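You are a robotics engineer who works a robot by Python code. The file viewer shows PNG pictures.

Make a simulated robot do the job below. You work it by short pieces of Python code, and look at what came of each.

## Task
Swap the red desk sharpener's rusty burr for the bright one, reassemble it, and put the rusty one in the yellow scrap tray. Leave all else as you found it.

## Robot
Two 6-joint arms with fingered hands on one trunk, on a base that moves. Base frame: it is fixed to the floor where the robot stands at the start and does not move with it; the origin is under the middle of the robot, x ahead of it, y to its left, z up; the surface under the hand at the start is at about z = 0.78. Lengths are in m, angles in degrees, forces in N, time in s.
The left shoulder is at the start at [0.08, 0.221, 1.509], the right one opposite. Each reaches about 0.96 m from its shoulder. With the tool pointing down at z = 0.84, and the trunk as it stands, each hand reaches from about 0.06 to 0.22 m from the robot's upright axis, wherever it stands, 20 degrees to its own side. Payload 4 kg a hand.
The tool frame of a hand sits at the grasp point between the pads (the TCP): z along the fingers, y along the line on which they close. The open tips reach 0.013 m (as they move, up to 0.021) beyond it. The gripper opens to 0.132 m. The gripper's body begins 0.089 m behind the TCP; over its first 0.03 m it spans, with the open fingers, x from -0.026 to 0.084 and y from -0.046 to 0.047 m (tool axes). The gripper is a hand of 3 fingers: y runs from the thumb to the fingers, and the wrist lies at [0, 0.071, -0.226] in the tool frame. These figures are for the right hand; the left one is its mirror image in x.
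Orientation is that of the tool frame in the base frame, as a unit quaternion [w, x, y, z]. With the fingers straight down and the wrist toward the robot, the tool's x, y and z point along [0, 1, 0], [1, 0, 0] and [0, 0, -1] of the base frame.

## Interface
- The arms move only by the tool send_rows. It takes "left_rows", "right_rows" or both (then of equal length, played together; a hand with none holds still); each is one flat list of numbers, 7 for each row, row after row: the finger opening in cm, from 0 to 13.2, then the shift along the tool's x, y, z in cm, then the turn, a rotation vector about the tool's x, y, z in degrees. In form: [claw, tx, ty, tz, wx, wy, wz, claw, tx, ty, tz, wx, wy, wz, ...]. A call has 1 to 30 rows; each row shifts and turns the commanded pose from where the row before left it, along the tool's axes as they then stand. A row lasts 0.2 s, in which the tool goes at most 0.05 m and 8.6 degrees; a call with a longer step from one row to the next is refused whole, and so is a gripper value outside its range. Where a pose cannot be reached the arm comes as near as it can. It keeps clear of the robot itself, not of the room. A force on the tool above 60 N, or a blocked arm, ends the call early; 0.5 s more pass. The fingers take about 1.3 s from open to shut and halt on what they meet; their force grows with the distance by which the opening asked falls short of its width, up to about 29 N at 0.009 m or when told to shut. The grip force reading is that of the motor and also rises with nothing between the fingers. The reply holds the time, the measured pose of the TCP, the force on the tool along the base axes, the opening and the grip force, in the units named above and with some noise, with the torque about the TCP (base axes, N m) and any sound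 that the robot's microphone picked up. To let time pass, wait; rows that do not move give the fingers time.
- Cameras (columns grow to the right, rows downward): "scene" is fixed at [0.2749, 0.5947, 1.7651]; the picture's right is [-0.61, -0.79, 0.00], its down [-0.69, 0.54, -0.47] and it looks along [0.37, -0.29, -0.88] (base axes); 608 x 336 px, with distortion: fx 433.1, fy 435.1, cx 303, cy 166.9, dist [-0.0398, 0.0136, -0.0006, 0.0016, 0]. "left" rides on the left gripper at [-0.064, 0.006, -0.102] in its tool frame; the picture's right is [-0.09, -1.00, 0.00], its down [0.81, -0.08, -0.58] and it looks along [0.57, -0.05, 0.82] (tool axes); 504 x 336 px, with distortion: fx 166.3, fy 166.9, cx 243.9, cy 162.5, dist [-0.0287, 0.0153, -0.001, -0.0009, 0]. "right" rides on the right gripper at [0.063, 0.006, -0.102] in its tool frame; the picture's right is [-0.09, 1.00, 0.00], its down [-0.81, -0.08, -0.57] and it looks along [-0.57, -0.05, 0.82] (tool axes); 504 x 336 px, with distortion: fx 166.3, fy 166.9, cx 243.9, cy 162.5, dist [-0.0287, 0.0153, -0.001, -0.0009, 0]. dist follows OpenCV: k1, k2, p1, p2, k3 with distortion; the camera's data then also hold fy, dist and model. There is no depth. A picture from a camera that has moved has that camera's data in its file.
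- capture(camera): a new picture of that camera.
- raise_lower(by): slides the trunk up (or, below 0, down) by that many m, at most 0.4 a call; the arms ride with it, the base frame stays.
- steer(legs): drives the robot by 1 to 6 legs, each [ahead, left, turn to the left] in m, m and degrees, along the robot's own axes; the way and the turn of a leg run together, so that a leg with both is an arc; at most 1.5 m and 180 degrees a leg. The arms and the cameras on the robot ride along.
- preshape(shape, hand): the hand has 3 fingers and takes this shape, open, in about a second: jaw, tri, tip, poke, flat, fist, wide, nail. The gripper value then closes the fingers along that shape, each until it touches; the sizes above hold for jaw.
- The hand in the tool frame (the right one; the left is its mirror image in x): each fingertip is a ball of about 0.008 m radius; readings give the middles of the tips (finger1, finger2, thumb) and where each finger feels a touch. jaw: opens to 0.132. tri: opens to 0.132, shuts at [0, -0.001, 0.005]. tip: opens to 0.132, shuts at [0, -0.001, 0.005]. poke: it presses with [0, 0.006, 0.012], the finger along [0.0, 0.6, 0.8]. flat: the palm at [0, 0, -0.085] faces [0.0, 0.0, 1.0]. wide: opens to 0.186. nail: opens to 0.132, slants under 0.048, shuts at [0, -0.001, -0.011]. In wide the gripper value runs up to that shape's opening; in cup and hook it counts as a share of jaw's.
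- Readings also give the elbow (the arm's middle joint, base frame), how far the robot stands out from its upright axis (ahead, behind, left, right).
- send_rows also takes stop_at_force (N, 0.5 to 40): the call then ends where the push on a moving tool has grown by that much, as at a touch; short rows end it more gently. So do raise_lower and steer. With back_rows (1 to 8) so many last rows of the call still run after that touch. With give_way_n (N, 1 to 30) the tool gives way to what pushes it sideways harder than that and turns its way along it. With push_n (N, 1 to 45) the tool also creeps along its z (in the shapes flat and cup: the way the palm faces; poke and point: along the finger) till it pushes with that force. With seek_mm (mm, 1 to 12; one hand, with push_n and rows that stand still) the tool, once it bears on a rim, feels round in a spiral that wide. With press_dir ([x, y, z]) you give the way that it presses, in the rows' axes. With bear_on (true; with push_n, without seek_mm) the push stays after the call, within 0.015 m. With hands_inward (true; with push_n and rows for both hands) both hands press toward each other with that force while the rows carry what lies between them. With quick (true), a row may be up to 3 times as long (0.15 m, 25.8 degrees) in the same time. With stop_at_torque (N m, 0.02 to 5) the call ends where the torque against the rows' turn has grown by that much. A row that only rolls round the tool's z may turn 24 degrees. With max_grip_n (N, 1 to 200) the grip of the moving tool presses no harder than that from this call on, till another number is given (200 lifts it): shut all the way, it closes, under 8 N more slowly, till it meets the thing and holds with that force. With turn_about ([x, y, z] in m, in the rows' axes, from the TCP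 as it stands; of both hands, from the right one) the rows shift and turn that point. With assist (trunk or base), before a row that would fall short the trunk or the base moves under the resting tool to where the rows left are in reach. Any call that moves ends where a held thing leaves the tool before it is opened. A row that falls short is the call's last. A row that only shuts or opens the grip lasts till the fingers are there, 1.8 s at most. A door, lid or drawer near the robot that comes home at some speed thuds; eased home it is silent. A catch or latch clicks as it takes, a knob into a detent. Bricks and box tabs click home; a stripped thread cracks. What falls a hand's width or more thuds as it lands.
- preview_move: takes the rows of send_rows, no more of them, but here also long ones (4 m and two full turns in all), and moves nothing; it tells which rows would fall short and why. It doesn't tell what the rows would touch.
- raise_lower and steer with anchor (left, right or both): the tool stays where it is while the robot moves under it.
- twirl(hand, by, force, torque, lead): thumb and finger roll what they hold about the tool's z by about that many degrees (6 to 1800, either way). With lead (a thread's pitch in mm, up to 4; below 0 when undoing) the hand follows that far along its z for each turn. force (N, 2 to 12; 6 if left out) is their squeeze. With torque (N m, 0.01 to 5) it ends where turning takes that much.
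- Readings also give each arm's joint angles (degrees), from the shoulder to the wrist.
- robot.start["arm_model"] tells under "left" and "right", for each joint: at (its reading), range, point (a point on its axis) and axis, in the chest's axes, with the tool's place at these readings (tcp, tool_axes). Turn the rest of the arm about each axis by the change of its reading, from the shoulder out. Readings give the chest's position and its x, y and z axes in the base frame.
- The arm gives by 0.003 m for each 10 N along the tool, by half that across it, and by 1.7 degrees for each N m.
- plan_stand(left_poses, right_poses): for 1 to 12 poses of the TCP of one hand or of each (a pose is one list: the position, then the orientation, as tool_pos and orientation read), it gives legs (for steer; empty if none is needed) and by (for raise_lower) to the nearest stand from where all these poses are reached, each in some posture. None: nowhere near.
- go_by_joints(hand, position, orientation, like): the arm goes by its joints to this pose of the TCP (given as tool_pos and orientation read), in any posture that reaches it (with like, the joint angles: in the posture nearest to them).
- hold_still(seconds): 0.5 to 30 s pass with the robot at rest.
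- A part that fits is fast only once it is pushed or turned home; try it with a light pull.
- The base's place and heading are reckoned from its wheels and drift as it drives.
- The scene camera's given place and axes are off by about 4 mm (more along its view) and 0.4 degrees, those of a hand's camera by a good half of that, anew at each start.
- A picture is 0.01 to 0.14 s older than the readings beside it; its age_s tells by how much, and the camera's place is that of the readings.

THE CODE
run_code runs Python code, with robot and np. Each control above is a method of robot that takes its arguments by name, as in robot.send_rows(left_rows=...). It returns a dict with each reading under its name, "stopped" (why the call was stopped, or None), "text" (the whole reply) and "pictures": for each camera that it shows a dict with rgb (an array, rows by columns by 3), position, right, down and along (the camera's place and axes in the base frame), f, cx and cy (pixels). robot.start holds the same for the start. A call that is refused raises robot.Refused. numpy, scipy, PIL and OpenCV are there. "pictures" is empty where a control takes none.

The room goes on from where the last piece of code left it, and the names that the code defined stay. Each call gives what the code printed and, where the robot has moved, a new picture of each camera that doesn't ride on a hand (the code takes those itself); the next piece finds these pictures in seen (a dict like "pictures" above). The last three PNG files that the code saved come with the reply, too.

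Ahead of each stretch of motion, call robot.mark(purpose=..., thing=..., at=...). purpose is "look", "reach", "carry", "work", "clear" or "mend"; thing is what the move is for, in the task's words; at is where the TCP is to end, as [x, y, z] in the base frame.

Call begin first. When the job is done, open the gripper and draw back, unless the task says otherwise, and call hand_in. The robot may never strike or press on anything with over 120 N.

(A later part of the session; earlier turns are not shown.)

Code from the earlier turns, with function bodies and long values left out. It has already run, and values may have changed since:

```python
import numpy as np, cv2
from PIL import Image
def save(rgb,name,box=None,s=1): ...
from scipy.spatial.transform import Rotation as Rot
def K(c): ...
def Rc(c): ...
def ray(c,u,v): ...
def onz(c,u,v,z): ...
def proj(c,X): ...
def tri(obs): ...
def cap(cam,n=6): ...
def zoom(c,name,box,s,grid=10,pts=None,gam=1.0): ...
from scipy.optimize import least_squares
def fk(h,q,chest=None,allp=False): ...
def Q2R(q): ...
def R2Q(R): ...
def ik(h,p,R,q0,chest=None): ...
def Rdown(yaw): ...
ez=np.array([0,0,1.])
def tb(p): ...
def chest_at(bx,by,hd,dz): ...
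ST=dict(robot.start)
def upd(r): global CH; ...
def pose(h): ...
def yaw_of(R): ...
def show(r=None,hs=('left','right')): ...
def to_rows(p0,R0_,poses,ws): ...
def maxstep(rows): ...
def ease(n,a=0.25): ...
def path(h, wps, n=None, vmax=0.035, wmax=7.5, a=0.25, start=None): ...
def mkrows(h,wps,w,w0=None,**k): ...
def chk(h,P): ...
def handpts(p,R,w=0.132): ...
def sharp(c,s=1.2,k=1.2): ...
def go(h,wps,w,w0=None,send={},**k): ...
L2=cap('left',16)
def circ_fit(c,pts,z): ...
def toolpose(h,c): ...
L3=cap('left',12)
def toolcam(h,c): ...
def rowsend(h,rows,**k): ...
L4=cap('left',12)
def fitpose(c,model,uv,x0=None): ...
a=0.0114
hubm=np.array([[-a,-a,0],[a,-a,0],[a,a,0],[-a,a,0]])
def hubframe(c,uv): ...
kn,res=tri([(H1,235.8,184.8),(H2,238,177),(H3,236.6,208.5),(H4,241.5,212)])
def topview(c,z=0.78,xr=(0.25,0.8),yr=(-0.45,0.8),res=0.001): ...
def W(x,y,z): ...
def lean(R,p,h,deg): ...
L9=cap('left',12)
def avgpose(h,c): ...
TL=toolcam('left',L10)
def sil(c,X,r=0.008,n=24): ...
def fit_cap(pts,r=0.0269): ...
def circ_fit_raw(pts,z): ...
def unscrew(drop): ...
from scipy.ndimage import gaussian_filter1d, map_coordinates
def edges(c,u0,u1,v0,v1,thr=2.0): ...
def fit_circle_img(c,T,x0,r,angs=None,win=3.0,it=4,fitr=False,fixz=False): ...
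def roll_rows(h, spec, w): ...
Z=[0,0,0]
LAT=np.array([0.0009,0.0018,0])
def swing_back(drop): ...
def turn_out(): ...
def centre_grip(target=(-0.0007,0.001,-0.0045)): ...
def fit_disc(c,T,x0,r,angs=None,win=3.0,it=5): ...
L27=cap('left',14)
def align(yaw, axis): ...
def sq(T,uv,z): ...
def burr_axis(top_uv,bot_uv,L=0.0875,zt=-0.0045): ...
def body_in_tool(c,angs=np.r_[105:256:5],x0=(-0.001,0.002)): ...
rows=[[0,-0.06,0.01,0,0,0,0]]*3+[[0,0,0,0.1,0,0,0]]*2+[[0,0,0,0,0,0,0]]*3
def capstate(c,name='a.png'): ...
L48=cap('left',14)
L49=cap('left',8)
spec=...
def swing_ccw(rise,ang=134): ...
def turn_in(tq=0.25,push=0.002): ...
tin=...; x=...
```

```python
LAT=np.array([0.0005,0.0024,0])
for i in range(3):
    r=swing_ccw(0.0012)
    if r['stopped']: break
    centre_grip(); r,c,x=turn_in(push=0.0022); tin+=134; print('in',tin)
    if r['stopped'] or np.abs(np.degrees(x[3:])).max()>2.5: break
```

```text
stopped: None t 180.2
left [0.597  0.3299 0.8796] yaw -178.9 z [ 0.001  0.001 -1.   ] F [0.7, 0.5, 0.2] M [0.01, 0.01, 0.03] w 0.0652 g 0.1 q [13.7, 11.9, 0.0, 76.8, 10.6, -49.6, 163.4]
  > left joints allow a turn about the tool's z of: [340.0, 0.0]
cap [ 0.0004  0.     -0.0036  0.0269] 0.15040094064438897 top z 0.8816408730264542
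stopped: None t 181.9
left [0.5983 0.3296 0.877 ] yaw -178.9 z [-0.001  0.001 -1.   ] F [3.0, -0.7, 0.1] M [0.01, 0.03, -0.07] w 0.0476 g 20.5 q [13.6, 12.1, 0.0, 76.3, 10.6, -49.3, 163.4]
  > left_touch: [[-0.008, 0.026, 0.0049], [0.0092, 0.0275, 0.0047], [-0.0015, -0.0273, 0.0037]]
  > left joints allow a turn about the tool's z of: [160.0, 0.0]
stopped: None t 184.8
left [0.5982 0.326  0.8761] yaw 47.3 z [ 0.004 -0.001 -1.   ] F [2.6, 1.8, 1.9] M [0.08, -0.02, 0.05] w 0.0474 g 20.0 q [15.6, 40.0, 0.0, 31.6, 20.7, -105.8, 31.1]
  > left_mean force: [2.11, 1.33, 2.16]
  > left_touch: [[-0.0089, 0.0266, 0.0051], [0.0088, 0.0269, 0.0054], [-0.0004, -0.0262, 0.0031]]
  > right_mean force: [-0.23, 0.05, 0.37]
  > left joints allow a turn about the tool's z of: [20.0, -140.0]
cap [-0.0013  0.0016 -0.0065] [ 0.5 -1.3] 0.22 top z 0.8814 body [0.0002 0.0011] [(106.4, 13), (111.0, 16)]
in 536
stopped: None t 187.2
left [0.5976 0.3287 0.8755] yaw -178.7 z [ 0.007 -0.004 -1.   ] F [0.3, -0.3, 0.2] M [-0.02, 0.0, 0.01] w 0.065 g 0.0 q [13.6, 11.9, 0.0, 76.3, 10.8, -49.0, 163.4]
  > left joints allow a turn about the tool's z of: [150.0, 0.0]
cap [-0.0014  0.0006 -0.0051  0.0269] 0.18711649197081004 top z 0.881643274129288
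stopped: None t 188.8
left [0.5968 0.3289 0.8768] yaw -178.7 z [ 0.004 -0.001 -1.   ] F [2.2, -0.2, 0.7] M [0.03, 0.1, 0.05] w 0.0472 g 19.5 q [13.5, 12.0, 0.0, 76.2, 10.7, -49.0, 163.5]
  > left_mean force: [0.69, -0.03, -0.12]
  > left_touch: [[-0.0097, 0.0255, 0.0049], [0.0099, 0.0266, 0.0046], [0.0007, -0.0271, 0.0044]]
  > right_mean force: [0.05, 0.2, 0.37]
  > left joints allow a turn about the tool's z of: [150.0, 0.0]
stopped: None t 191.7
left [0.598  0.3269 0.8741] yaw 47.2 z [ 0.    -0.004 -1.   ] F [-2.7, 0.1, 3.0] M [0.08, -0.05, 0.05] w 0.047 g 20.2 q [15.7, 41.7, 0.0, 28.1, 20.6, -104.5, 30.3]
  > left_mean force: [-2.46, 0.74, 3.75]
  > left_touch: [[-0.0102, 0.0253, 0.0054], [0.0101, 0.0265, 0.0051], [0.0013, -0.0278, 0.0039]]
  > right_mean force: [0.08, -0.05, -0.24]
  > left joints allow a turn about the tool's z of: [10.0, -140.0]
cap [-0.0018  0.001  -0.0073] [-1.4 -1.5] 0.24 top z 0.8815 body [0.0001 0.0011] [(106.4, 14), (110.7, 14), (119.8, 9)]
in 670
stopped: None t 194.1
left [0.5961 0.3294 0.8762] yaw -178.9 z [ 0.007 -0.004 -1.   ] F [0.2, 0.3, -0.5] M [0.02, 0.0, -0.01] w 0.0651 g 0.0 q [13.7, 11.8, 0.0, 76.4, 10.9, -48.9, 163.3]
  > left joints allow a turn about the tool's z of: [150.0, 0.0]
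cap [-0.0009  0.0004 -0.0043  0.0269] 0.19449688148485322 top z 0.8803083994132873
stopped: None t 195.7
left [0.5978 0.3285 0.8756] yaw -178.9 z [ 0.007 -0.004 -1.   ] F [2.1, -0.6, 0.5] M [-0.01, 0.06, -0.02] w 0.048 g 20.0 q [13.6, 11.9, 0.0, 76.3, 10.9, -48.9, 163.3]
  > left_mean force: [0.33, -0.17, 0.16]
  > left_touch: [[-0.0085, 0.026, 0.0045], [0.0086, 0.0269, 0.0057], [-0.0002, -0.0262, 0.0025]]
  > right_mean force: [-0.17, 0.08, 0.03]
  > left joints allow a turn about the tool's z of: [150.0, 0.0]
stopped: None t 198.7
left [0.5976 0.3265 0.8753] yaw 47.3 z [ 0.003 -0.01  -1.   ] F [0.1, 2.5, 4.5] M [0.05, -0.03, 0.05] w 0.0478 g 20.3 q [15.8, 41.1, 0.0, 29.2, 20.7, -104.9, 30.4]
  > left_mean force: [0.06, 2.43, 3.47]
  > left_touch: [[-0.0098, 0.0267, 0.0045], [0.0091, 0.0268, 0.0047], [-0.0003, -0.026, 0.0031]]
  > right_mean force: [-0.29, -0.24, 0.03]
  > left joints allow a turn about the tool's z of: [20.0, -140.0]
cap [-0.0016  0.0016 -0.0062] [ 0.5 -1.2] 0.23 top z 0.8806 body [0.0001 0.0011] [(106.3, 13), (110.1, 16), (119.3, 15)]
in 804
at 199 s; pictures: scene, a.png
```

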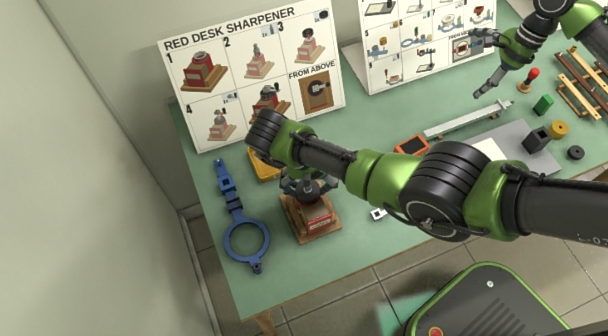

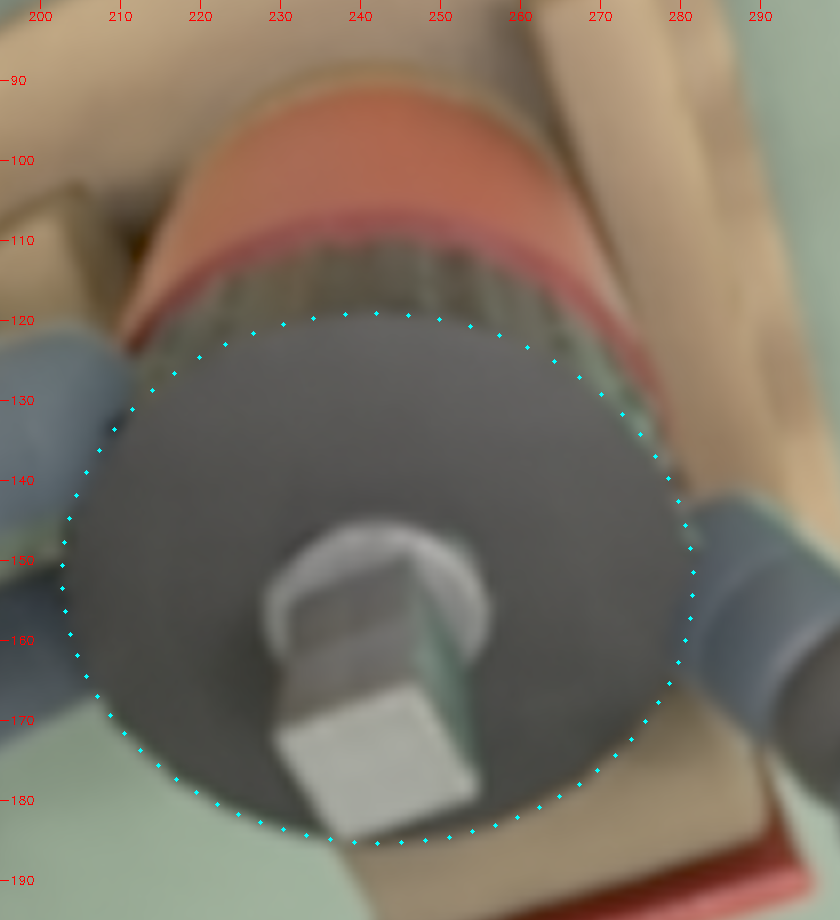

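```python
def centre_grip(target=(-0.0007,0.001,-0.0045),g=20):
    c=cap('left',4); x,E,e=fit_circle_img(c,TL,[-0.001,0.0,-0.003],0.0269,win=4.5); d=(x[:3]-np.array(target))*100
    print('cap',x,e,'top z',toolpose('left',c)[0][2]-x[2]); d=np.clip(d*0.7,-0.25,0.25)
    return rowsend('left',([[6.2,*d,0,0,0]] if np.linalg.norm(d)>0.08 else [])+[[0,0,0,0,0,0,0]],max_grip_n=g)
def turn_in_slow(tq=0.25,push=0.002):
    n=19; spec=[(-ez*push*.5,4)]+[(-ez*push*.5/n-LAT/n,7)]*18+[(-LAT/n,4),(Z,0),(Z,0)]
    r=rowsend('left',roll_rows('left',spec,0),stop_at_torque=tq)
    c=cap('left',8); x=capstate(c); return r,c,x
LAT=np.array([0.0005,0.002,0])
r=swing_ccw(0.0014); centre_grip(g=16); r,c,x=turn_in(push=0.002); tin+=134; print('in',tin)
if not r['stopped']:
    r=swing_ccw(0.0012); centre_grip(g=16); r,c,x=turn_in_slow(); tin+=134; print('in',tin)
```

```text
stopped: None t 201.1
left [0.5988 0.3301 0.8741] yaw -178.9 z [ 0.004 -0.001 -1.   ] F [-0.7, 1.0, -0.1] M [-0.02, 0.01, 0.06] w 0.0649 g 0.0 q [13.6, 12.3, 0.0, 75.6, 10.9, -48.7, 163.3]
  > left joints allow a turn about the tool's z of: [150.0, 0.0]
cap [-0.0012  0.0021 -0.0054  0.0269] 0.20616485769055098 top z 0.8795683936428875
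stopped: None t 202.7
left [0.5994 0.3293 0.8737] yaw -178.9 z [ 0.003 -0.003 -1.   ] F [2.2, 0.6, -0.7] M [-0.03, 0.06, -0.01] w 0.0475 g 15.7 q [13.5, 12.0, 0.0, 75.9, 10.8, -48.8, 163.4]
  > left_touch: [[-0.0096, 0.0257, 0.0046], [0.0099, 0.0258, 0.0053], [0.0, -0.0263, 0.0038]]
  > left joints allow a turn about the tool's z of: [150.0, 0.0]
stopped: None t 205.8
left [0.5971 0.328  0.8734] yaw 47.2 z [ 0.004 -0.001 -1.   ] F [1.4, 0.0, 1.0] M [0.01, -0.07, 0.03] w 0.0473 g 16.4 q [15.8, 40.5, 0.0, 30.3, 20.5, -105.2, 30.4]
  > left_mean force: [0.27, 0.48, 1.47]
  > left_touch: [[-0.0094, 0.0266, 0.0046], [0.0101, 0.0255, 0.0053], [0.0003, -0.0275, 0.0036]]
  > right_mean force: [-0.04, -0.09, -0.06]
  > left joints allow a turn about the tool's z of: [30.0, -140.0]
cap [-0.0024  0.0018 -0.006 ] [ 1.2 -0.6] 0.14 top z 0.8789 body [-0.0011  0.0012] [(105.2, 14), (108.5, 17), (117.7, 10)]
in 938
stopped: None t 208.2
left [0.5971 0.3298 0.8741] yaw -178.8 z [ 0.    -0.003 -1.   ] F [0.4, 0.8, 0.3] M [-0.01, 0.0, 0.02] w 0.064 g 0.0 q [13.6, 12.1, 0.0, 75.7, 10.8, -48.8, 163.3]
  > left joints allow a turn about the tool's z of: [150.0, 0.0]
cap [-0.0014  0.0007 -0.0052  0.0269] 0.2762832254453411 top z 0.8787489885660372
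stopped: None t 210.1
left [0.5975 0.3297 0.8738] yaw -178.8 z [-0.001 -0.001 -1.   ] F [1.3, -1.2, 0.0] M [-0.04, 0.08, 0.04] w 0.0472 g 16.0 q [13.5, 12.2, 0.0, 75.7, 10.7, -48.9, 163.4]
  > left_mean force: [0.12, -0.27, 0.02]
  > left_touch: [[-0.0085, 0.026, 0.0051], [0.0093, 0.027, 0.0056], [-0.0006, -0.0257, 0.0043]]
  > right_mean force: [0.07, 0.17, -0.05]
  > left joints allow a turn about the tool's z of: [150.0, 0.0]
stopped: None t 215.3
left [0.5976 0.3262 0.8723] yaw 47.3 z [ 0.002 -0.005 -1.   ] F [0.6, -0.4, 3.9] M [0.12, -0.04, 0.19] w 0.0469 g 16.5 q [15.8, 41.1, 0.0, 28.8, 20.5, -104.4, 30.2]
  > left_mean force: [1.05, -0.9, 4.14]
  > left_touch: [[-0.009, 0.0258, 0.0052], [0.0094, 0.0268, 0.0049], [-0.0002, -0.0258, 0.0028]]
  > right_mean force: [0.23, 0.06, -0.14]
  > left joints allow a turn about the tool's z of: [20.0, -140.0]
cap [-0.0018  0.0012 -0.0061] [ 0.4 -0.4] 0.17 top z 0.8787 body [-0.0004  0.0011] [(106.2, 15), (109.2, 14), (118.7, 14)]
in 1072
at 215 s; pictures: scene, a.png
```

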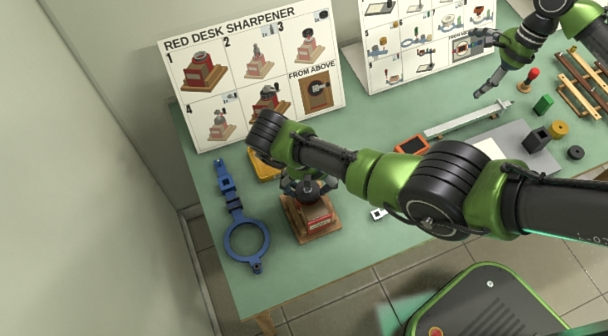

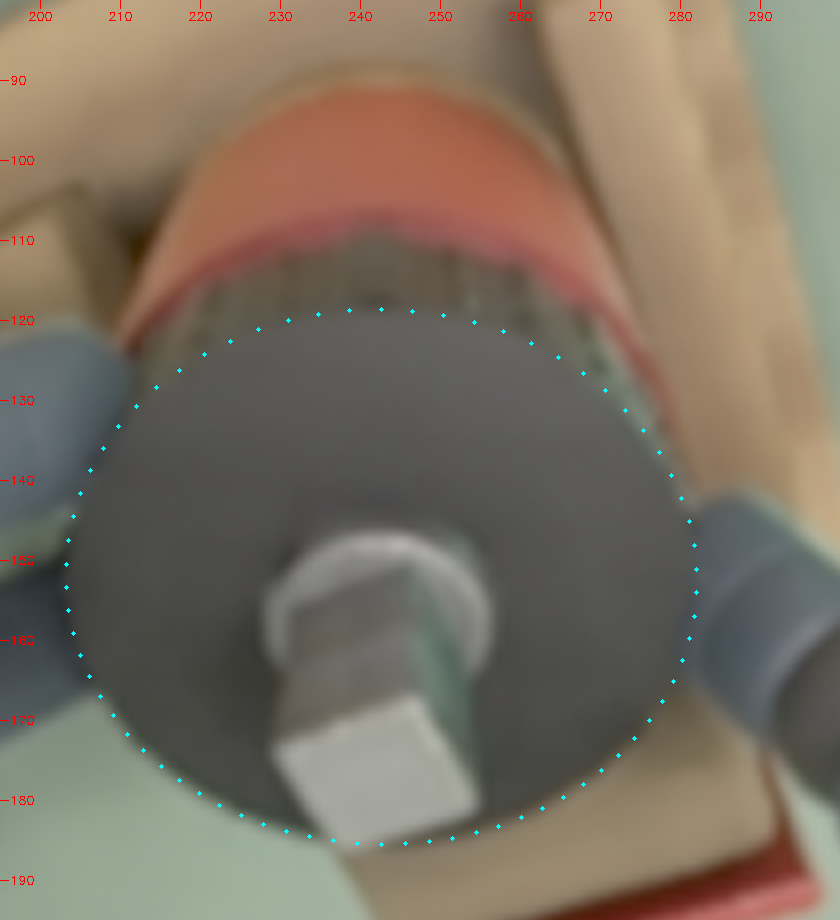

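```python
cA=c
r=rowsend('left',[[0,0,0,0,0,0,0]]+[[0,0,0,0,0,0,2]]*8+[[0,0,0,0,0,0,0]]*2,stop_at_torque=0.22,max_grip_n=22)
cB=cap('left',10); x=capstate(cB)
ims=[zoom(sharp(k),None,(200,95,285,140),12,gam=0.6) for k in (cA,cB)]
Image.fromarray(np.vstack(ims)).save('b.png')
```

```text
stopped: None t 218.3
left [0.5976 0.3263 0.8721] yaw 31.9 z [ 0.002 -0.005 -1.   ] F [-1.0, -1.7, 3.7] M [0.03, -0.07, 0.32] w 0.0469 g 22.5 q [14.2, 47.6, 0.0, 16.1, 11.8, -101.9, 16.0]
  > left_mean force: [-1.37, -1.16, 5.05]
  > left_touch: [[-0.0084, 0.0255, 0.0049], [0.0101, 0.0265, 0.0046], [0.0002, -0.0258, 0.0031]]
  > right_mean force: [-0.08, 0.09, 0.38]
  > left joints allow a turn about the tool's z of: [0.0, -150.0]
cap [-0.0019  0.0011 -0.007 ] [ 0.9 -1.2] 0.29 top z 0.8796 body [-0.0003  0.0008] [(106.5, 16), (109.6, 13), (119.4, 10)]
at 218 s; pictures: scene, a.png, b.png
```

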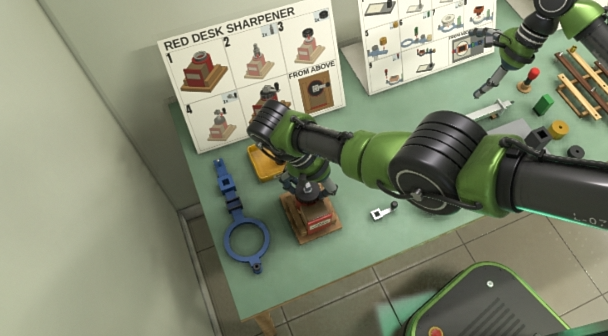

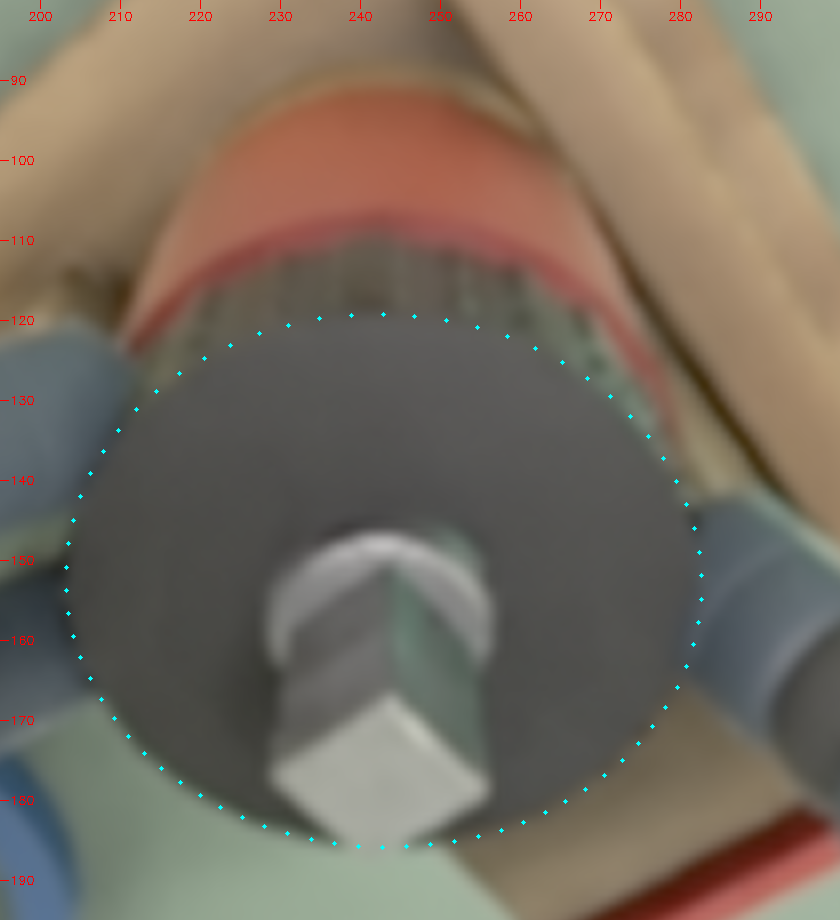

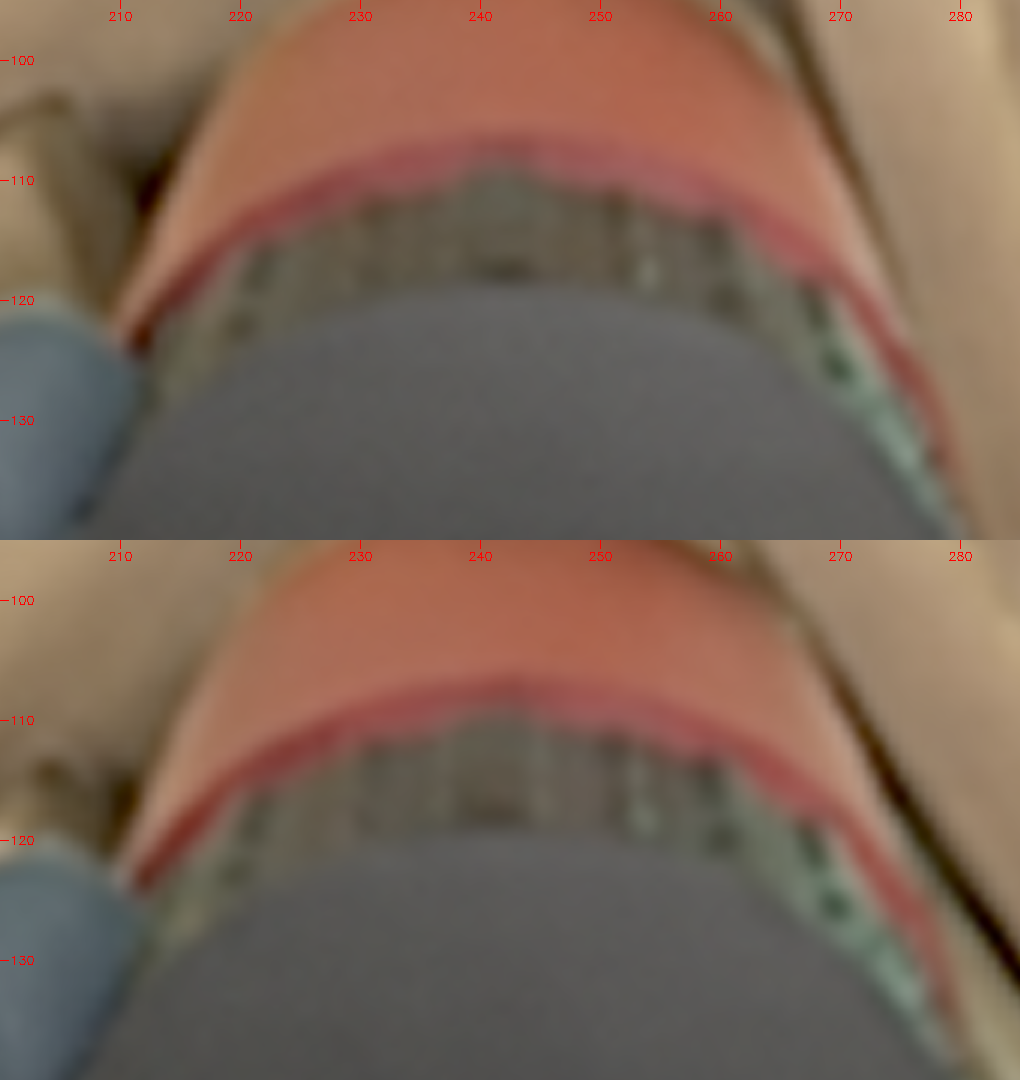

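```python
r=rowsend('left',roll_rows('left',[(ez*0.0018,0),(Z,-6),(Z,-20),(Z,-18),(Z,-6)],6.5)+[[0,0,0,0,0,0,0]],max_grip_n=22)
cA=cap('left',10); capstate(cA,None)
r=rowsend('left',[[0,0,0,0.05,0,0,2]]+[[0,0,0,0,0,0,2]]*15+[[0,0,0,0,0,0,0]]*2,stop_at_torque=0.45)
cB=cap('left',10); x=capstate(cB)
ims=[zoom(sharp(k),None,(200,95,285,140),12,gam=0.6) for k in (cA,cB)]
Image.fromarray(np.vstack(ims)).save('b.png')
```

```text
stopped: None t 221.1
left [0.5979 0.3266 0.8739] yaw 81.2 z [ 0.004 -0.002 -1.   ] F [-0.4, -0.6, -1.1] M [0.06, 0.0, -0.07] w 0.0477 g 21.9 q [18.6, 30.7, 0.0, 47.7, 35.3, -97.6, 61.1]
  > left_touch: [[-0.0102, 0.0267, 0.0056], [0.0096, 0.0261, 0.0059], [-0.001, -0.0273, 0.0033]]
  > left joints allow a turn about the tool's z of: [60.0, -100.0]
cap [-0.0031  0.0017 -0.0046] [-0.9  0.1] 0.2 top z 0.8776 body [0.0001 0.0027] [(103.5, 9), (106.8, 21), (115.6, 15)]
stopped: stopped in row 5 (left hand): the torque grew by the amount asked; the commanded pose is now the measured one t 222.6
left [0.5947 0.3283 0.8728] yaw 75.3 z [ 0.     0.002 -1.   ] F [-4.4, -0.2, 0.3] M [0.05, 0.01, 0.15] w 0.0471 g 22.3 q [18.2, 32.5, 0.0, 44.6, 33.1, -99.7, 55.9]
  > left_touch: [[-0.0094, 0.026, 0.0047], [0.01, 0.025, 0.0051], [-0.0012, -0.0274, 0.003]]
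  > left joints allow a turn about the tool's z of: [90.0, -110.0]
  > stopped in row 5 (left hand): the torque grew by the amount asked; the commanded pose is now the measured one
cap [-0.0046  0.0011 -0.0055] [-0.5 -0.8] 0.25 top z 0.8788 body [-0.001  0.002] [(105.5, 25), (114.3, 17)]
at 223 s; pictures: scene, a.png, b.png
```

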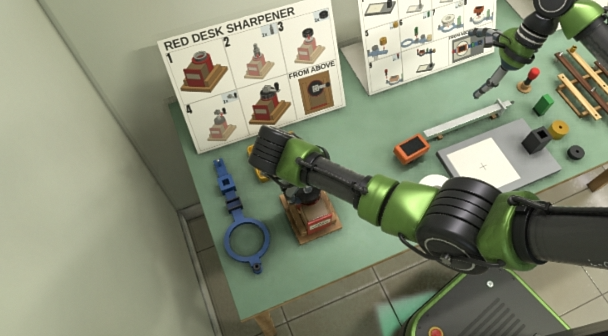

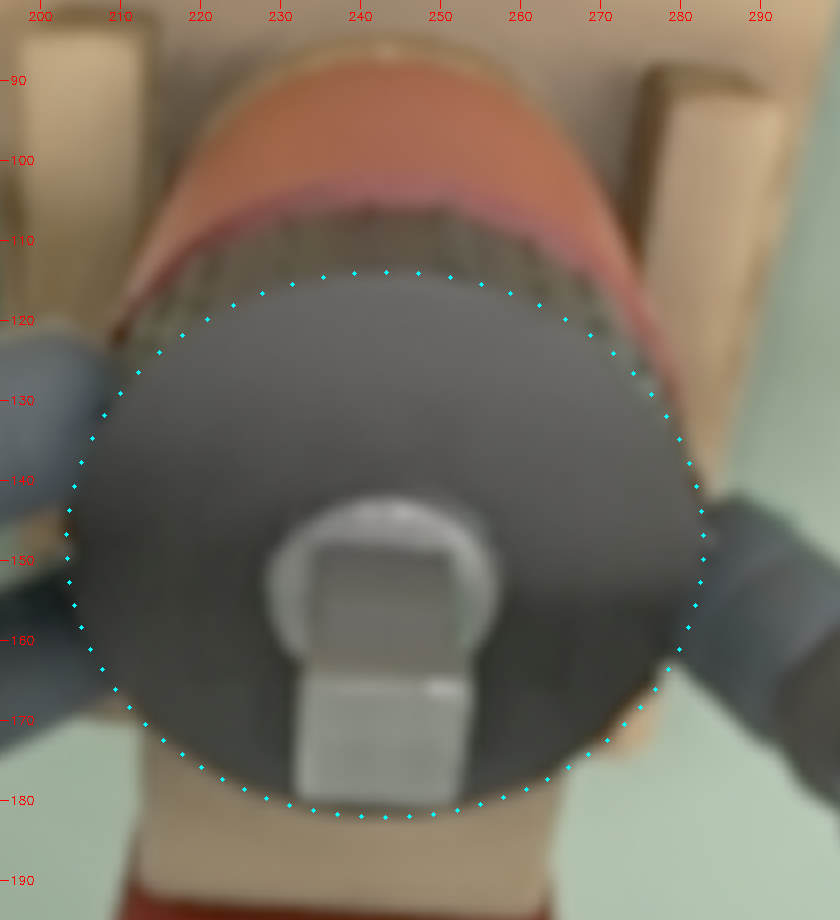

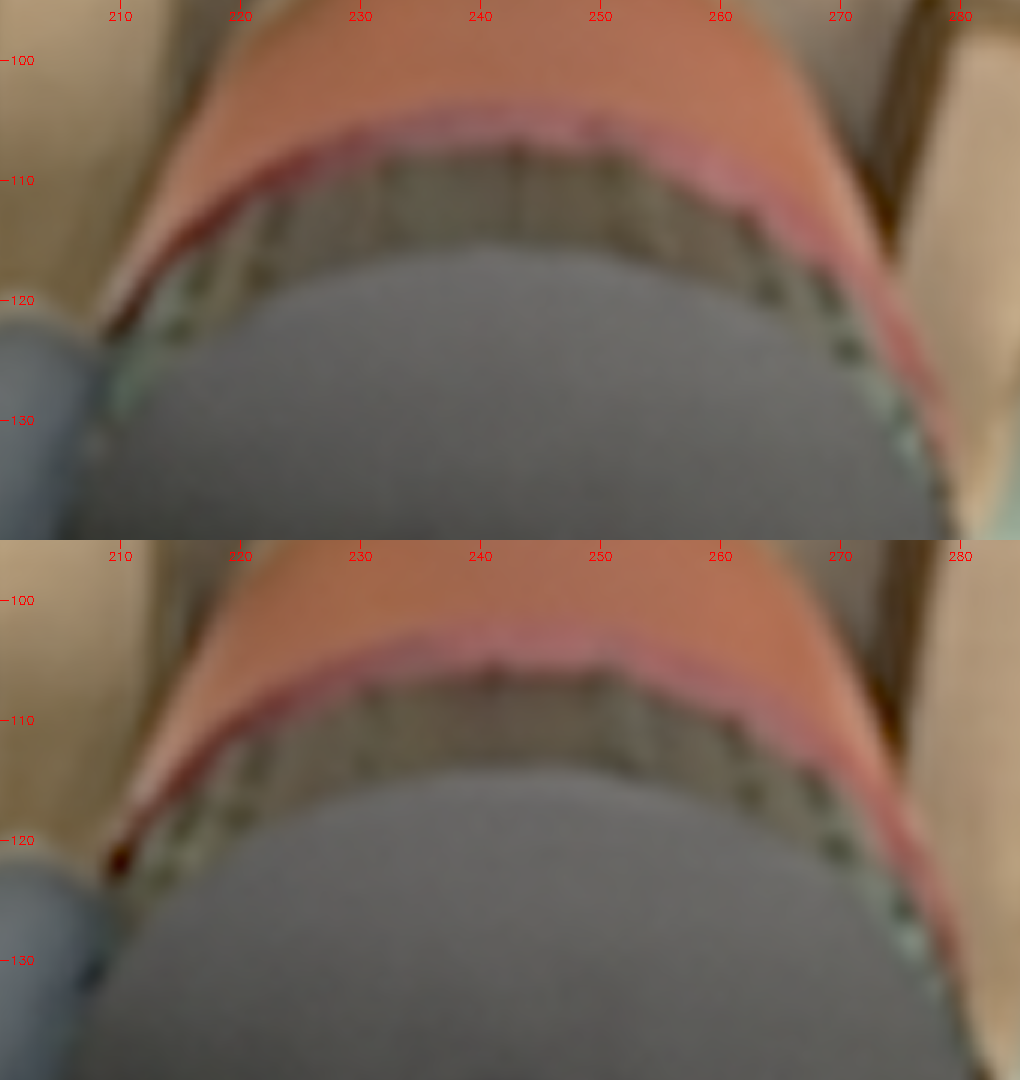

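```python
cA=cB
r=rowsend('left',[[0,0,0,0,0,0,2]]*12+[[0,0,0,0,0,0,0]]*2,stop_at_torque=0.38)
cB=cap('left',10); x=capstate(cB)
ims=[zoom(sharp(k),None,(200,95,285,140),12,gam=0.6) for k in (cA,cB)]
Image.fromarray(np.vstack(ims)).save('b.png')
```

```text
stopped: stopped in row 4 (left hand): the torque grew by the amount asked; the commanded pose is now the measured one t 223.9
left [0.5947 0.3285 0.8726] yaw 71.7 z [ 0.  0. -1.] F [-2.7, 0.7, 1.6] M [0.03, 0.02, 0.23] w 0.047 g 22.0 q [18.1, 33.2, 0.0, 43.4, 31.8, -101.0, 52.7]
  > left_touch: [[-0.0119, 0.0271, 0.005], [0.0101, 0.0235, 0.0051], [-0.0005, -0.0263, 0.003]]
  > left joints allow a turn about the tool's z of: [230.0, -110.0]
  > stopped in row 4 (left hand): the torque grew by the amount asked; the commanded pose is now the measured one
cap [-0.0008  0.0021 -0.0028] [ 3.  -7.3] 0.37 top z 0.8754 body [-0.0025  0.0018] [(100.4, 8), (103.5, 21), (111.9, 9)]
at 224 s; pictures: scene, a.png, b.png
```

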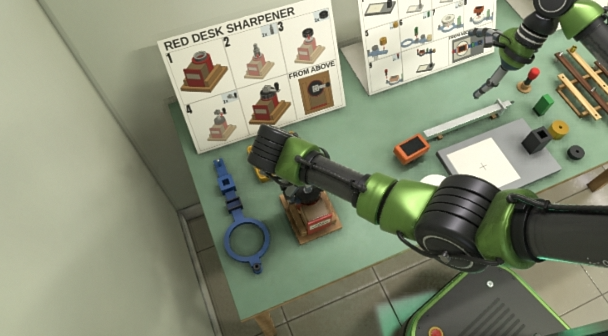

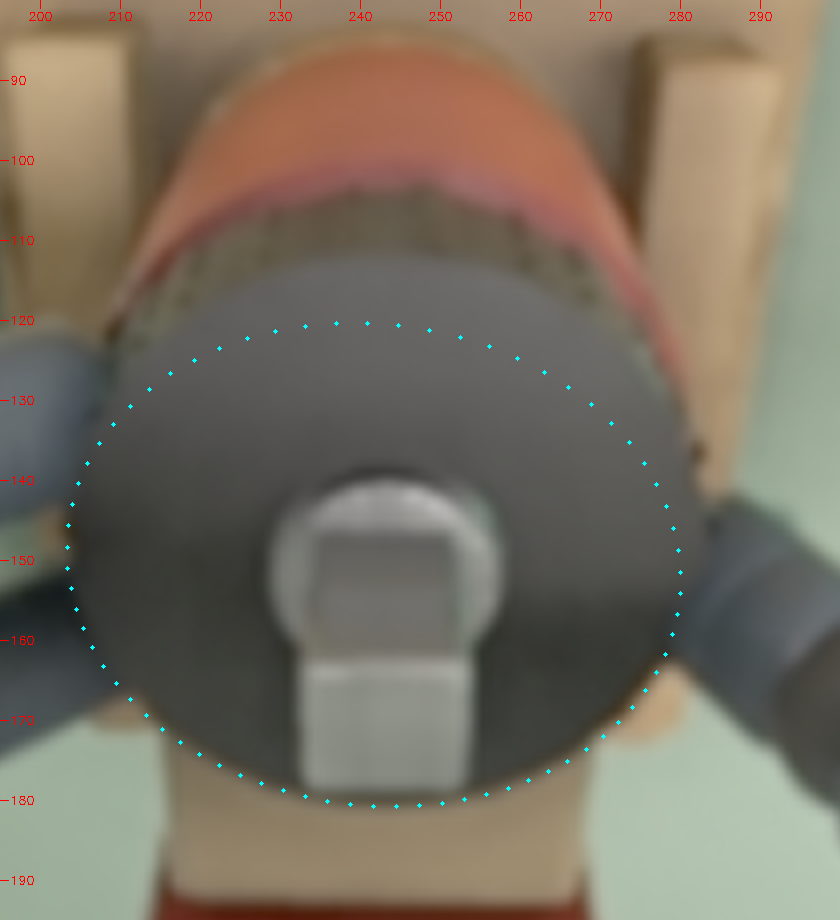

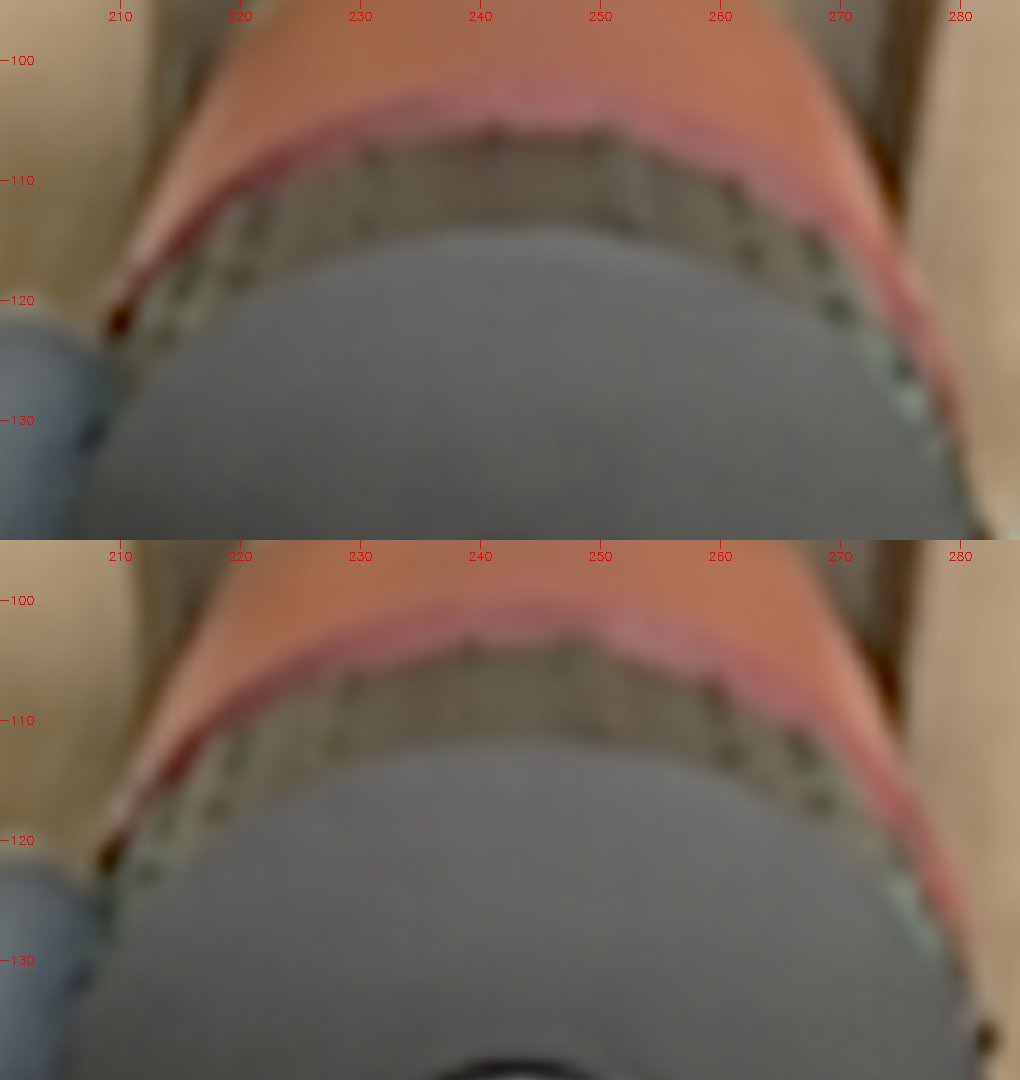

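```python
L51=cB
p,R=toolpose('left',L51)
cs,side,ang=sq(TL,[(232.7,162.6),(254.2,162.3),(253.2,178.6),(232.8,178.8)],p[2]-0.898); print(cs,side,ang,'shank heading',yaw_of(R)+ang+90, p+R@cs)
T9=toolcam('left',L9); c9=[(252.2,122.2),(256,144.2),(233,148.4),(227.2,127.3)]
x,e=fitpose(T9,np.vstack([hubm,[[-a,-a,0.0154]],kn]),c9+[(251,116.8),(250.5,181.5)],np.array([0.005,0.002,0.037,0,0,-0.3]))
print(x[:3],np.degrees(x[3:]),e)
p9,R9=avgpose('left',L9); hubW=p9+R9@x[:3]; print('hub',hubW,'heading',yaw_of(R9@Rot.from_rotvec(x[3:]).as_matrix()))
print(sq(TL,c9,0.0375))
for yw in (160,168,174): print(yw,ik('left',np.r_[hubW[:2],0.794],Rdown(yw),[5,-4,0,80,20,-45,150]),ik('left',np.r_[hubW[:2],0.88],Rdown(yw),[5,-4,0,80,20,-45,150]))
S12=cap('scene',10); zoom(S12,'a.png',(360,190,410,230),20)
zoom(L27,'b.png',(205,170,265,240),12)
```

```text
[-0.0045  0.001  -0.0254] 0.01208 5.0 shank heading 166.7114630519083 [0.5995 0.3268 0.898 ]
[0.0042 0.0014 0.0374] [ -2.031    2.4965 -16.4221] 0.869975723249496
hub [0.5333 0.2744 0.8156] heading 88.07880020865912
(array([0.004 , 0.0015, 0.0375]), 0.0224, 16.8)
160 (array([ 11.6699,   5.4593,   0.    ,  70.2503,  29.1752, -44.0576,
       132.9025]), np.float64(3.868931318923392e-11)) (array([ 11.6922,   2.294 ,   0.    ,  88.7478,  23.6232, -57.8338,
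       141.6368]), np.float64(3.1674234124426955e-14))
168 (array([ 10.3898,   4.7099,   0.    ,  71.1682,  22.3935, -40.2908,
       145.0982]), np.float64(1.7895347107186791e-12)) (array([ 10.4123,   1.5961,   0.    ,  89.5519,  17.594 , -54.6712,
       152.1356]), np.float64(2.3712444148813913e-13))
174 (array([  9.3607,   4.312 ,   0.    ,  71.6517,  16.1567, -38.124 ,
       155.3387]), np.float64(7.106274600161126e-13)) (array([  9.3833,   1.2241,   0.    ,  89.9776,  12.4562, -52.9084,
       160.5709]), np.float64(8.102157267894424e-13))
at 224 s; pictures: a.png, b.png
```

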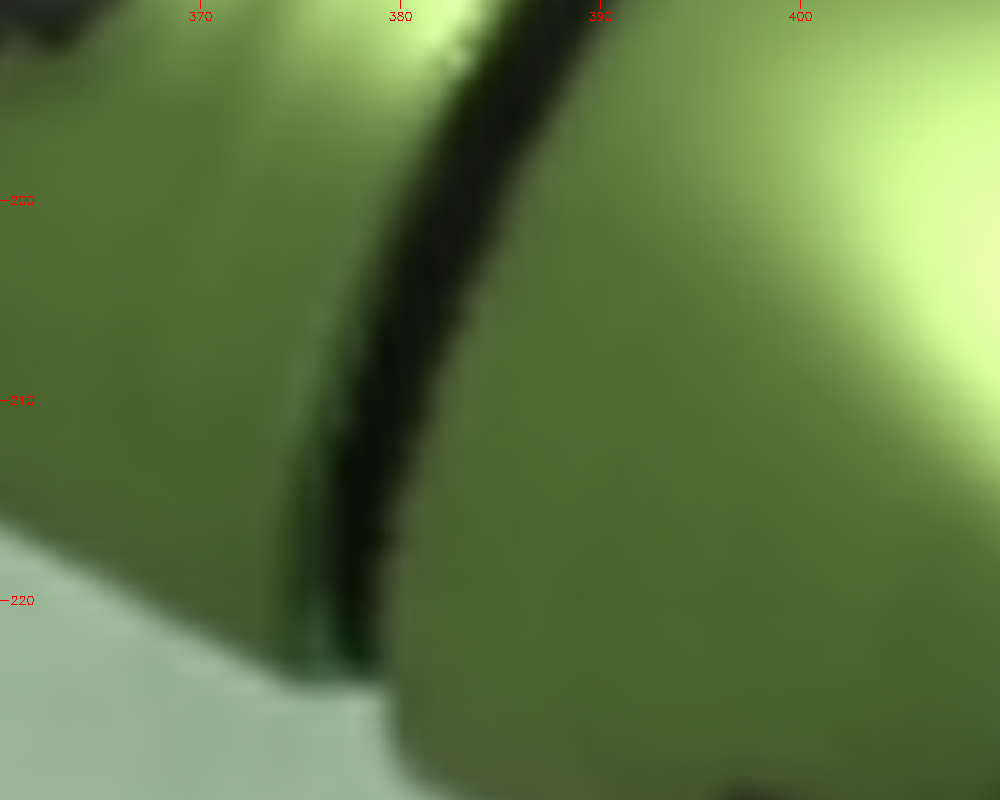

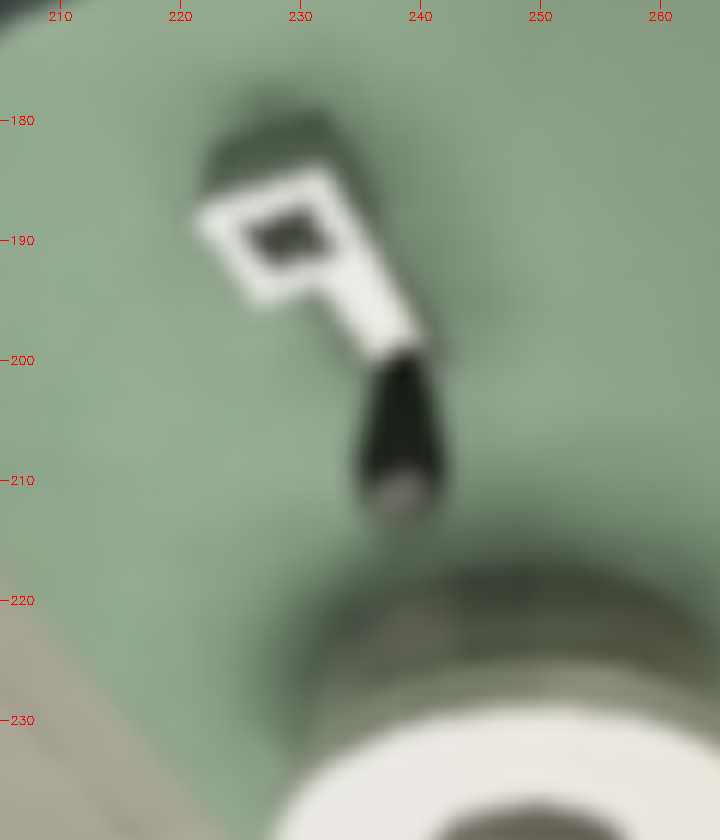

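```python
p9,R9=toolpose('left',L9); hubW=(p9+np.array([0.4775,0.2175,0.8337]))/2+R9@np.array([0.004,0.0015,0.0375]); print(hubW)
s=avgpose('left',L51)
pg=np.r_[hubW[:2],0.822]
rows,P=mkrows('left',[(s[0]+[0,0,0.045],92),(W(0.45,0.42,0.925),130),(W(0.405,0.345,0.875),160),(pg,167)],4.0,vmax=0.03,wmax=8.0,start=s)
a_=np.array(rows).reshape(-1,7); a_[:,0]=np.interp(np.arange(len(a_)),[0,6,len(a_)-3],[6.5,6.5,4.0]); a_=np.vstack([[6.5,0,0,0,0,0,0],a_]); print(maxstep(a_.ravel()))
pv=robot.preview_move(left_rows=[float(v) for v in a_.ravel()]+[4,0,0,2.8,0,0,0])['text']; print(pv); assert 'fall short' not in pv
print([tb(p).round(3) for p,R in P])
robot.mark(purpose='reach',thing="sharpener's crank",at=[float(pg[0]),float(pg[1]),0.794])
r=rowsend('left',a_)
L52=cap('left',16); zoom(sharp(L52),'a.png',(205,95,285,205),9,gam=0.8); print(toolpose('left',L52)[0],ST['left_fingertips'])
```

```text
[0.4751 0.2135 0.7961]
(19, np.float64(2.94), np.float64(7.58))
every row is in reach
left fingertips at the last pose, as now bent (base frame): [[0.446, 0.234, 0.788], [0.443, 0.21, 0.788], [0.505, 0.207, 0.79]]
[array([0.481, 0.479, 0.875]), array([0.481, 0.479, 0.883]), array([0.481, 0.479, 0.895]), array([0.481, 0.479, 0.909]), array([0.481, 0.479, 0.918]), array([0.479, 0.475, 0.92 ]), array([0.474, 0.464, 0.923]), array([0.466, 0.45 , 0.924]), array([0.458, 0.434, 0.925]), array([0.449, 0.419, 0.925]), array([0.438, 0.399, 0.92 ]), array([0.425, 0.376, 0.907]), array([0.412, 0.356, 0.891]), array([0.404, 0.344, 0.873]), array([0.401, 0.339, 0.853]), array([0.399, 0.337, 0.836]), array([0.398, 0.336, 0.826]), array([0.398, 0.336, 0.822])]
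stopped: None t 229.9
left [0.4743 0.2132 0.8218] yaw 166.2 z [-0.    -0.003 -1.   ] F [0.2, 0.2, -0.5] M [0.02, -0.01, -0.03] w 0.0398 g 0.1 q [1.8, -7.2, 0.0, 89.2, 14.5, -43.9, 157.4]
  > left joints allow a turn about the tool's z of: [140.0, 0.0]
[0.4746 0.2134 0.8221] [[-0.012, 0.0274, 0.0052], [0.012, 0.0269, 0.0047], [-0.0001, -0.0288, 0.004]]
at 230 s; pictures: scene, a.png
```

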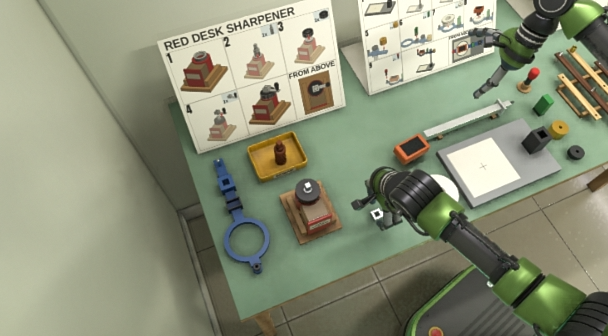

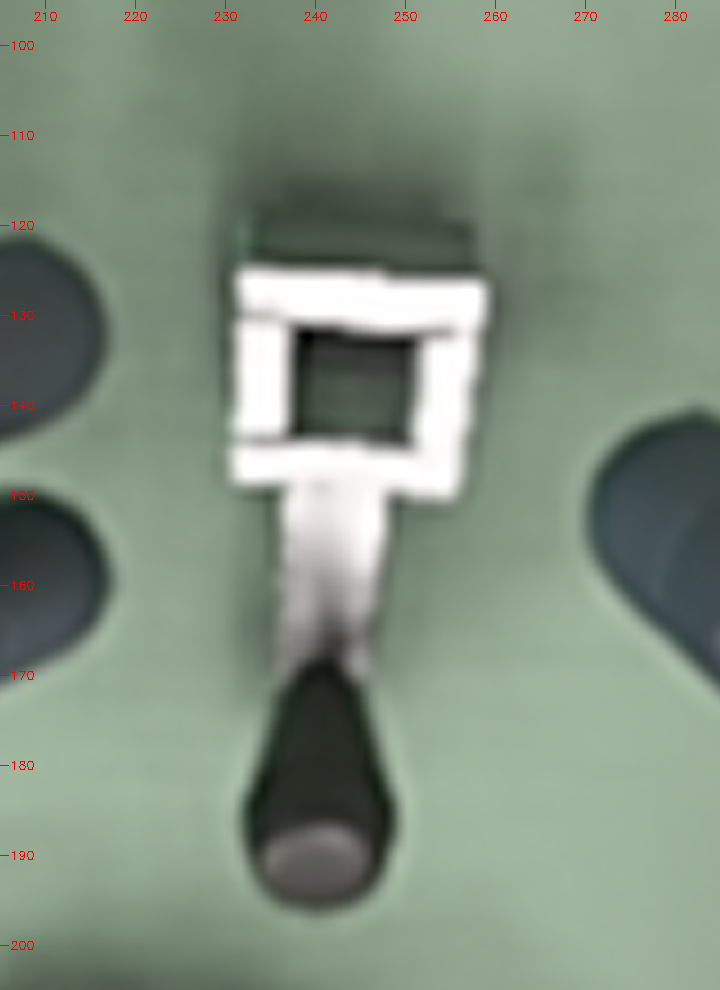

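```python
def fit_square(c,T,x0,hw,free=(0,1,2,3),win=2.5,it=5,skip=None,sign=None):
    # x = centre xyz, yaw about z, tilt x, tilt y
    x=np.array(x0,float); img=c['rgb'].astype(np.float32).mean(-1)
    ts=np.linspace(-0.75,0.75,9); Pm=[];Nm=[]
    for k,(n,t) in enumerate([((1,0),(0,1)),((-1,0),(0,1)),((0,1),(1,0)),((0,-1),(1,0))]):
        for s_ in ts:
            if skip and skip(k,s_): continue
            Pm.append([hw*(n[0]+s_*t[0]),hw*(n[1]+s_*t[1]),0]); Nm.append([*n,0])
    Pm=np.array(Pm);Nm=np.array(Nm,float); free=list(free)
    def pts(x,d=0): return proj(T,(Rot.from_rotvec([x[4],x[5],0])*Rot.from_rotvec([0,0,x[3]])).apply(Pm+d*Nm)+x[:3])
    for k in range(it):
        P0=pts(x); N=pts(x,0.001)-P0; N/=np.linalg.norm(N,axis=1)[:,None]
        t=np.arange(-win,win+.01,0.1); q=P0[:,None]+N[:,None]*t[None,:,None]
        v=map_coordinates(img,[q[...,1],q[...,0]],order=3,mode='nearest'); g=np.gradient(v,axis=1); g=np.abs(g) if sign is None else sign*g
        j=g.argmax(1); ok=(j>0)&(j<len(t)-1); E=P0+N*t[j][:,None]
        def f(y):
            xx=x.copy(); xx[free]=y; return (((pts(xx)-E)*N).sum(1))[ok]
        s=least_squares(f,x[free],loss='cauchy',f_scale=0.4,x_scale=np.array([1e-3]*3+[.03]*3)[free]); x[free]=s.x; win=max(1.5,win*.8)
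    return x,E[ok],float(np.median(np.abs(s.fun)))
armskip=lambda k,s_: k==0 and abs(s_)<0.6
def hubfit(c,x0):
    x,E,e=fit_square(c,TL,x0,0.0114,skip=armskip,sign=-1); print('hub',x[:3],'yaw %.1f'%np.degrees(x[3]),round(e,2),'top z %.4f'%(toolpose('left',c)[0][2]-x[2])); return x,E
hubfit(L3,[-0.004,0.0014,-0.003,0,0,0]); hubfit(L4,[0.002,0,-0.001,-0.04,0,0]); hubfit(L2,[-0.001,0.002,0.038,0,0,0])
x,E=hubfit(L52,[-0.001,0,0.026,0,0,0])
zoom(L52,'a.png',(215,110,275,165),15,gam=0.9,pts=E)
```

```text
hub [-0.003   0.0014 -0.0021] yaw 1.1 0.1 top z 0.8928
hub [ 0.0025  0.0001 -0.0013] yaw -2.8 0.11 top z 0.8946
hub [-0.0001  0.0017  0.0398] yaw 0.5 0.1 top z 0.8941
hub [ 0.0013 -0.0003  0.0285] yaw -0.6 0.11 top z 0.7936
at 230 s; pictures: a.png
```

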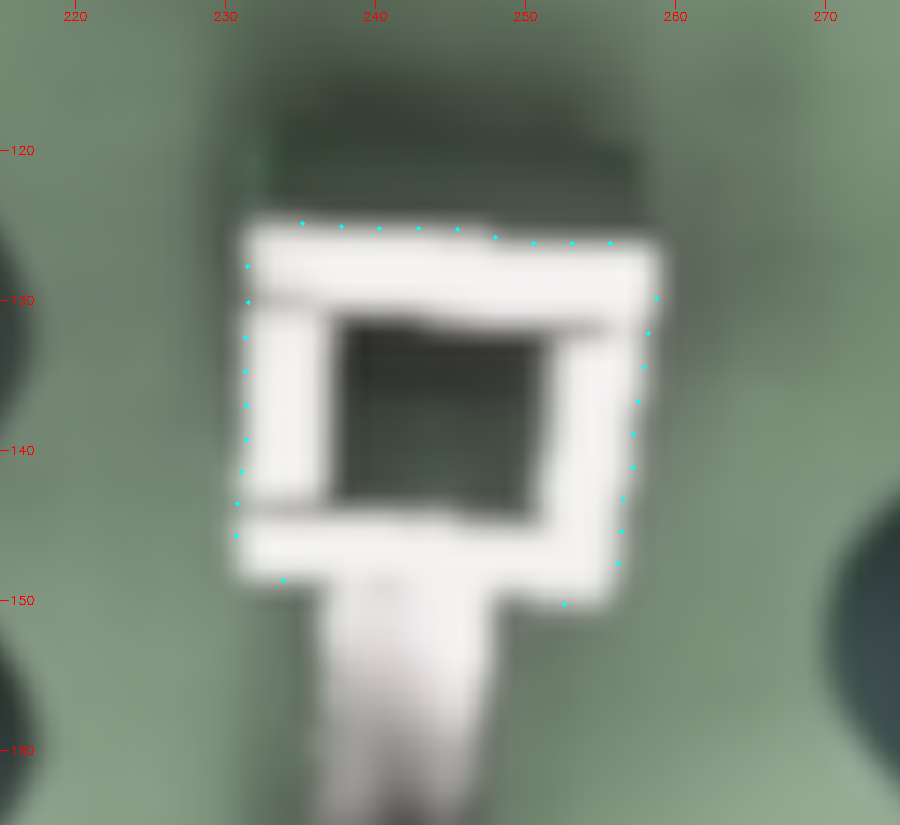

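```python
r=rowsend('left',[[3.8,0.04,-0.02,0.5,0,0,-0.2],[3.6,0.05,-0.02,0.9,0,0,-0.2],[3.4,0.03,0,0.8,0,0,-0.2],[3.2,0,0,0.35,0,0,0],[3.0,0,0,0.17,0,0,0]])
L53=cap('left',16); x,E=hubfit(L53,[0,0,0.001,0,0,0]); print(ST['left_fingertips'])
zoom(L53,'a.png',(200,110,290,180),11,gam=0.8,pts=E)
```

```text
stopped: None t 231.6
left [0.4747 0.2136 0.793 ] yaw 166.8 z [ 0.  0. -1.] F [-0.1, 1.1, 2.0] M [-0.03, -0.05, 0.04] w 0.0284 g 0.0 q [1.7, -6.0, 0.0, 83.3, 15.2, -39.3, 156.6]
  > left_touch: [-, -, [0.0012, -0.0251, 0.0145]]
  > left joints allow a turn about the tool's z of: [340.0, 0.0]
hub [0.0014 0.0002 0.0016] yaw -0.3 0.1 top z 0.7941
[[-0.0116, 0.022, 0.0055], [0.0118, 0.0226, 0.0051], [-0.0007, -0.023, 0.0042]]
at 232 s; pictures: scene, a.png
```

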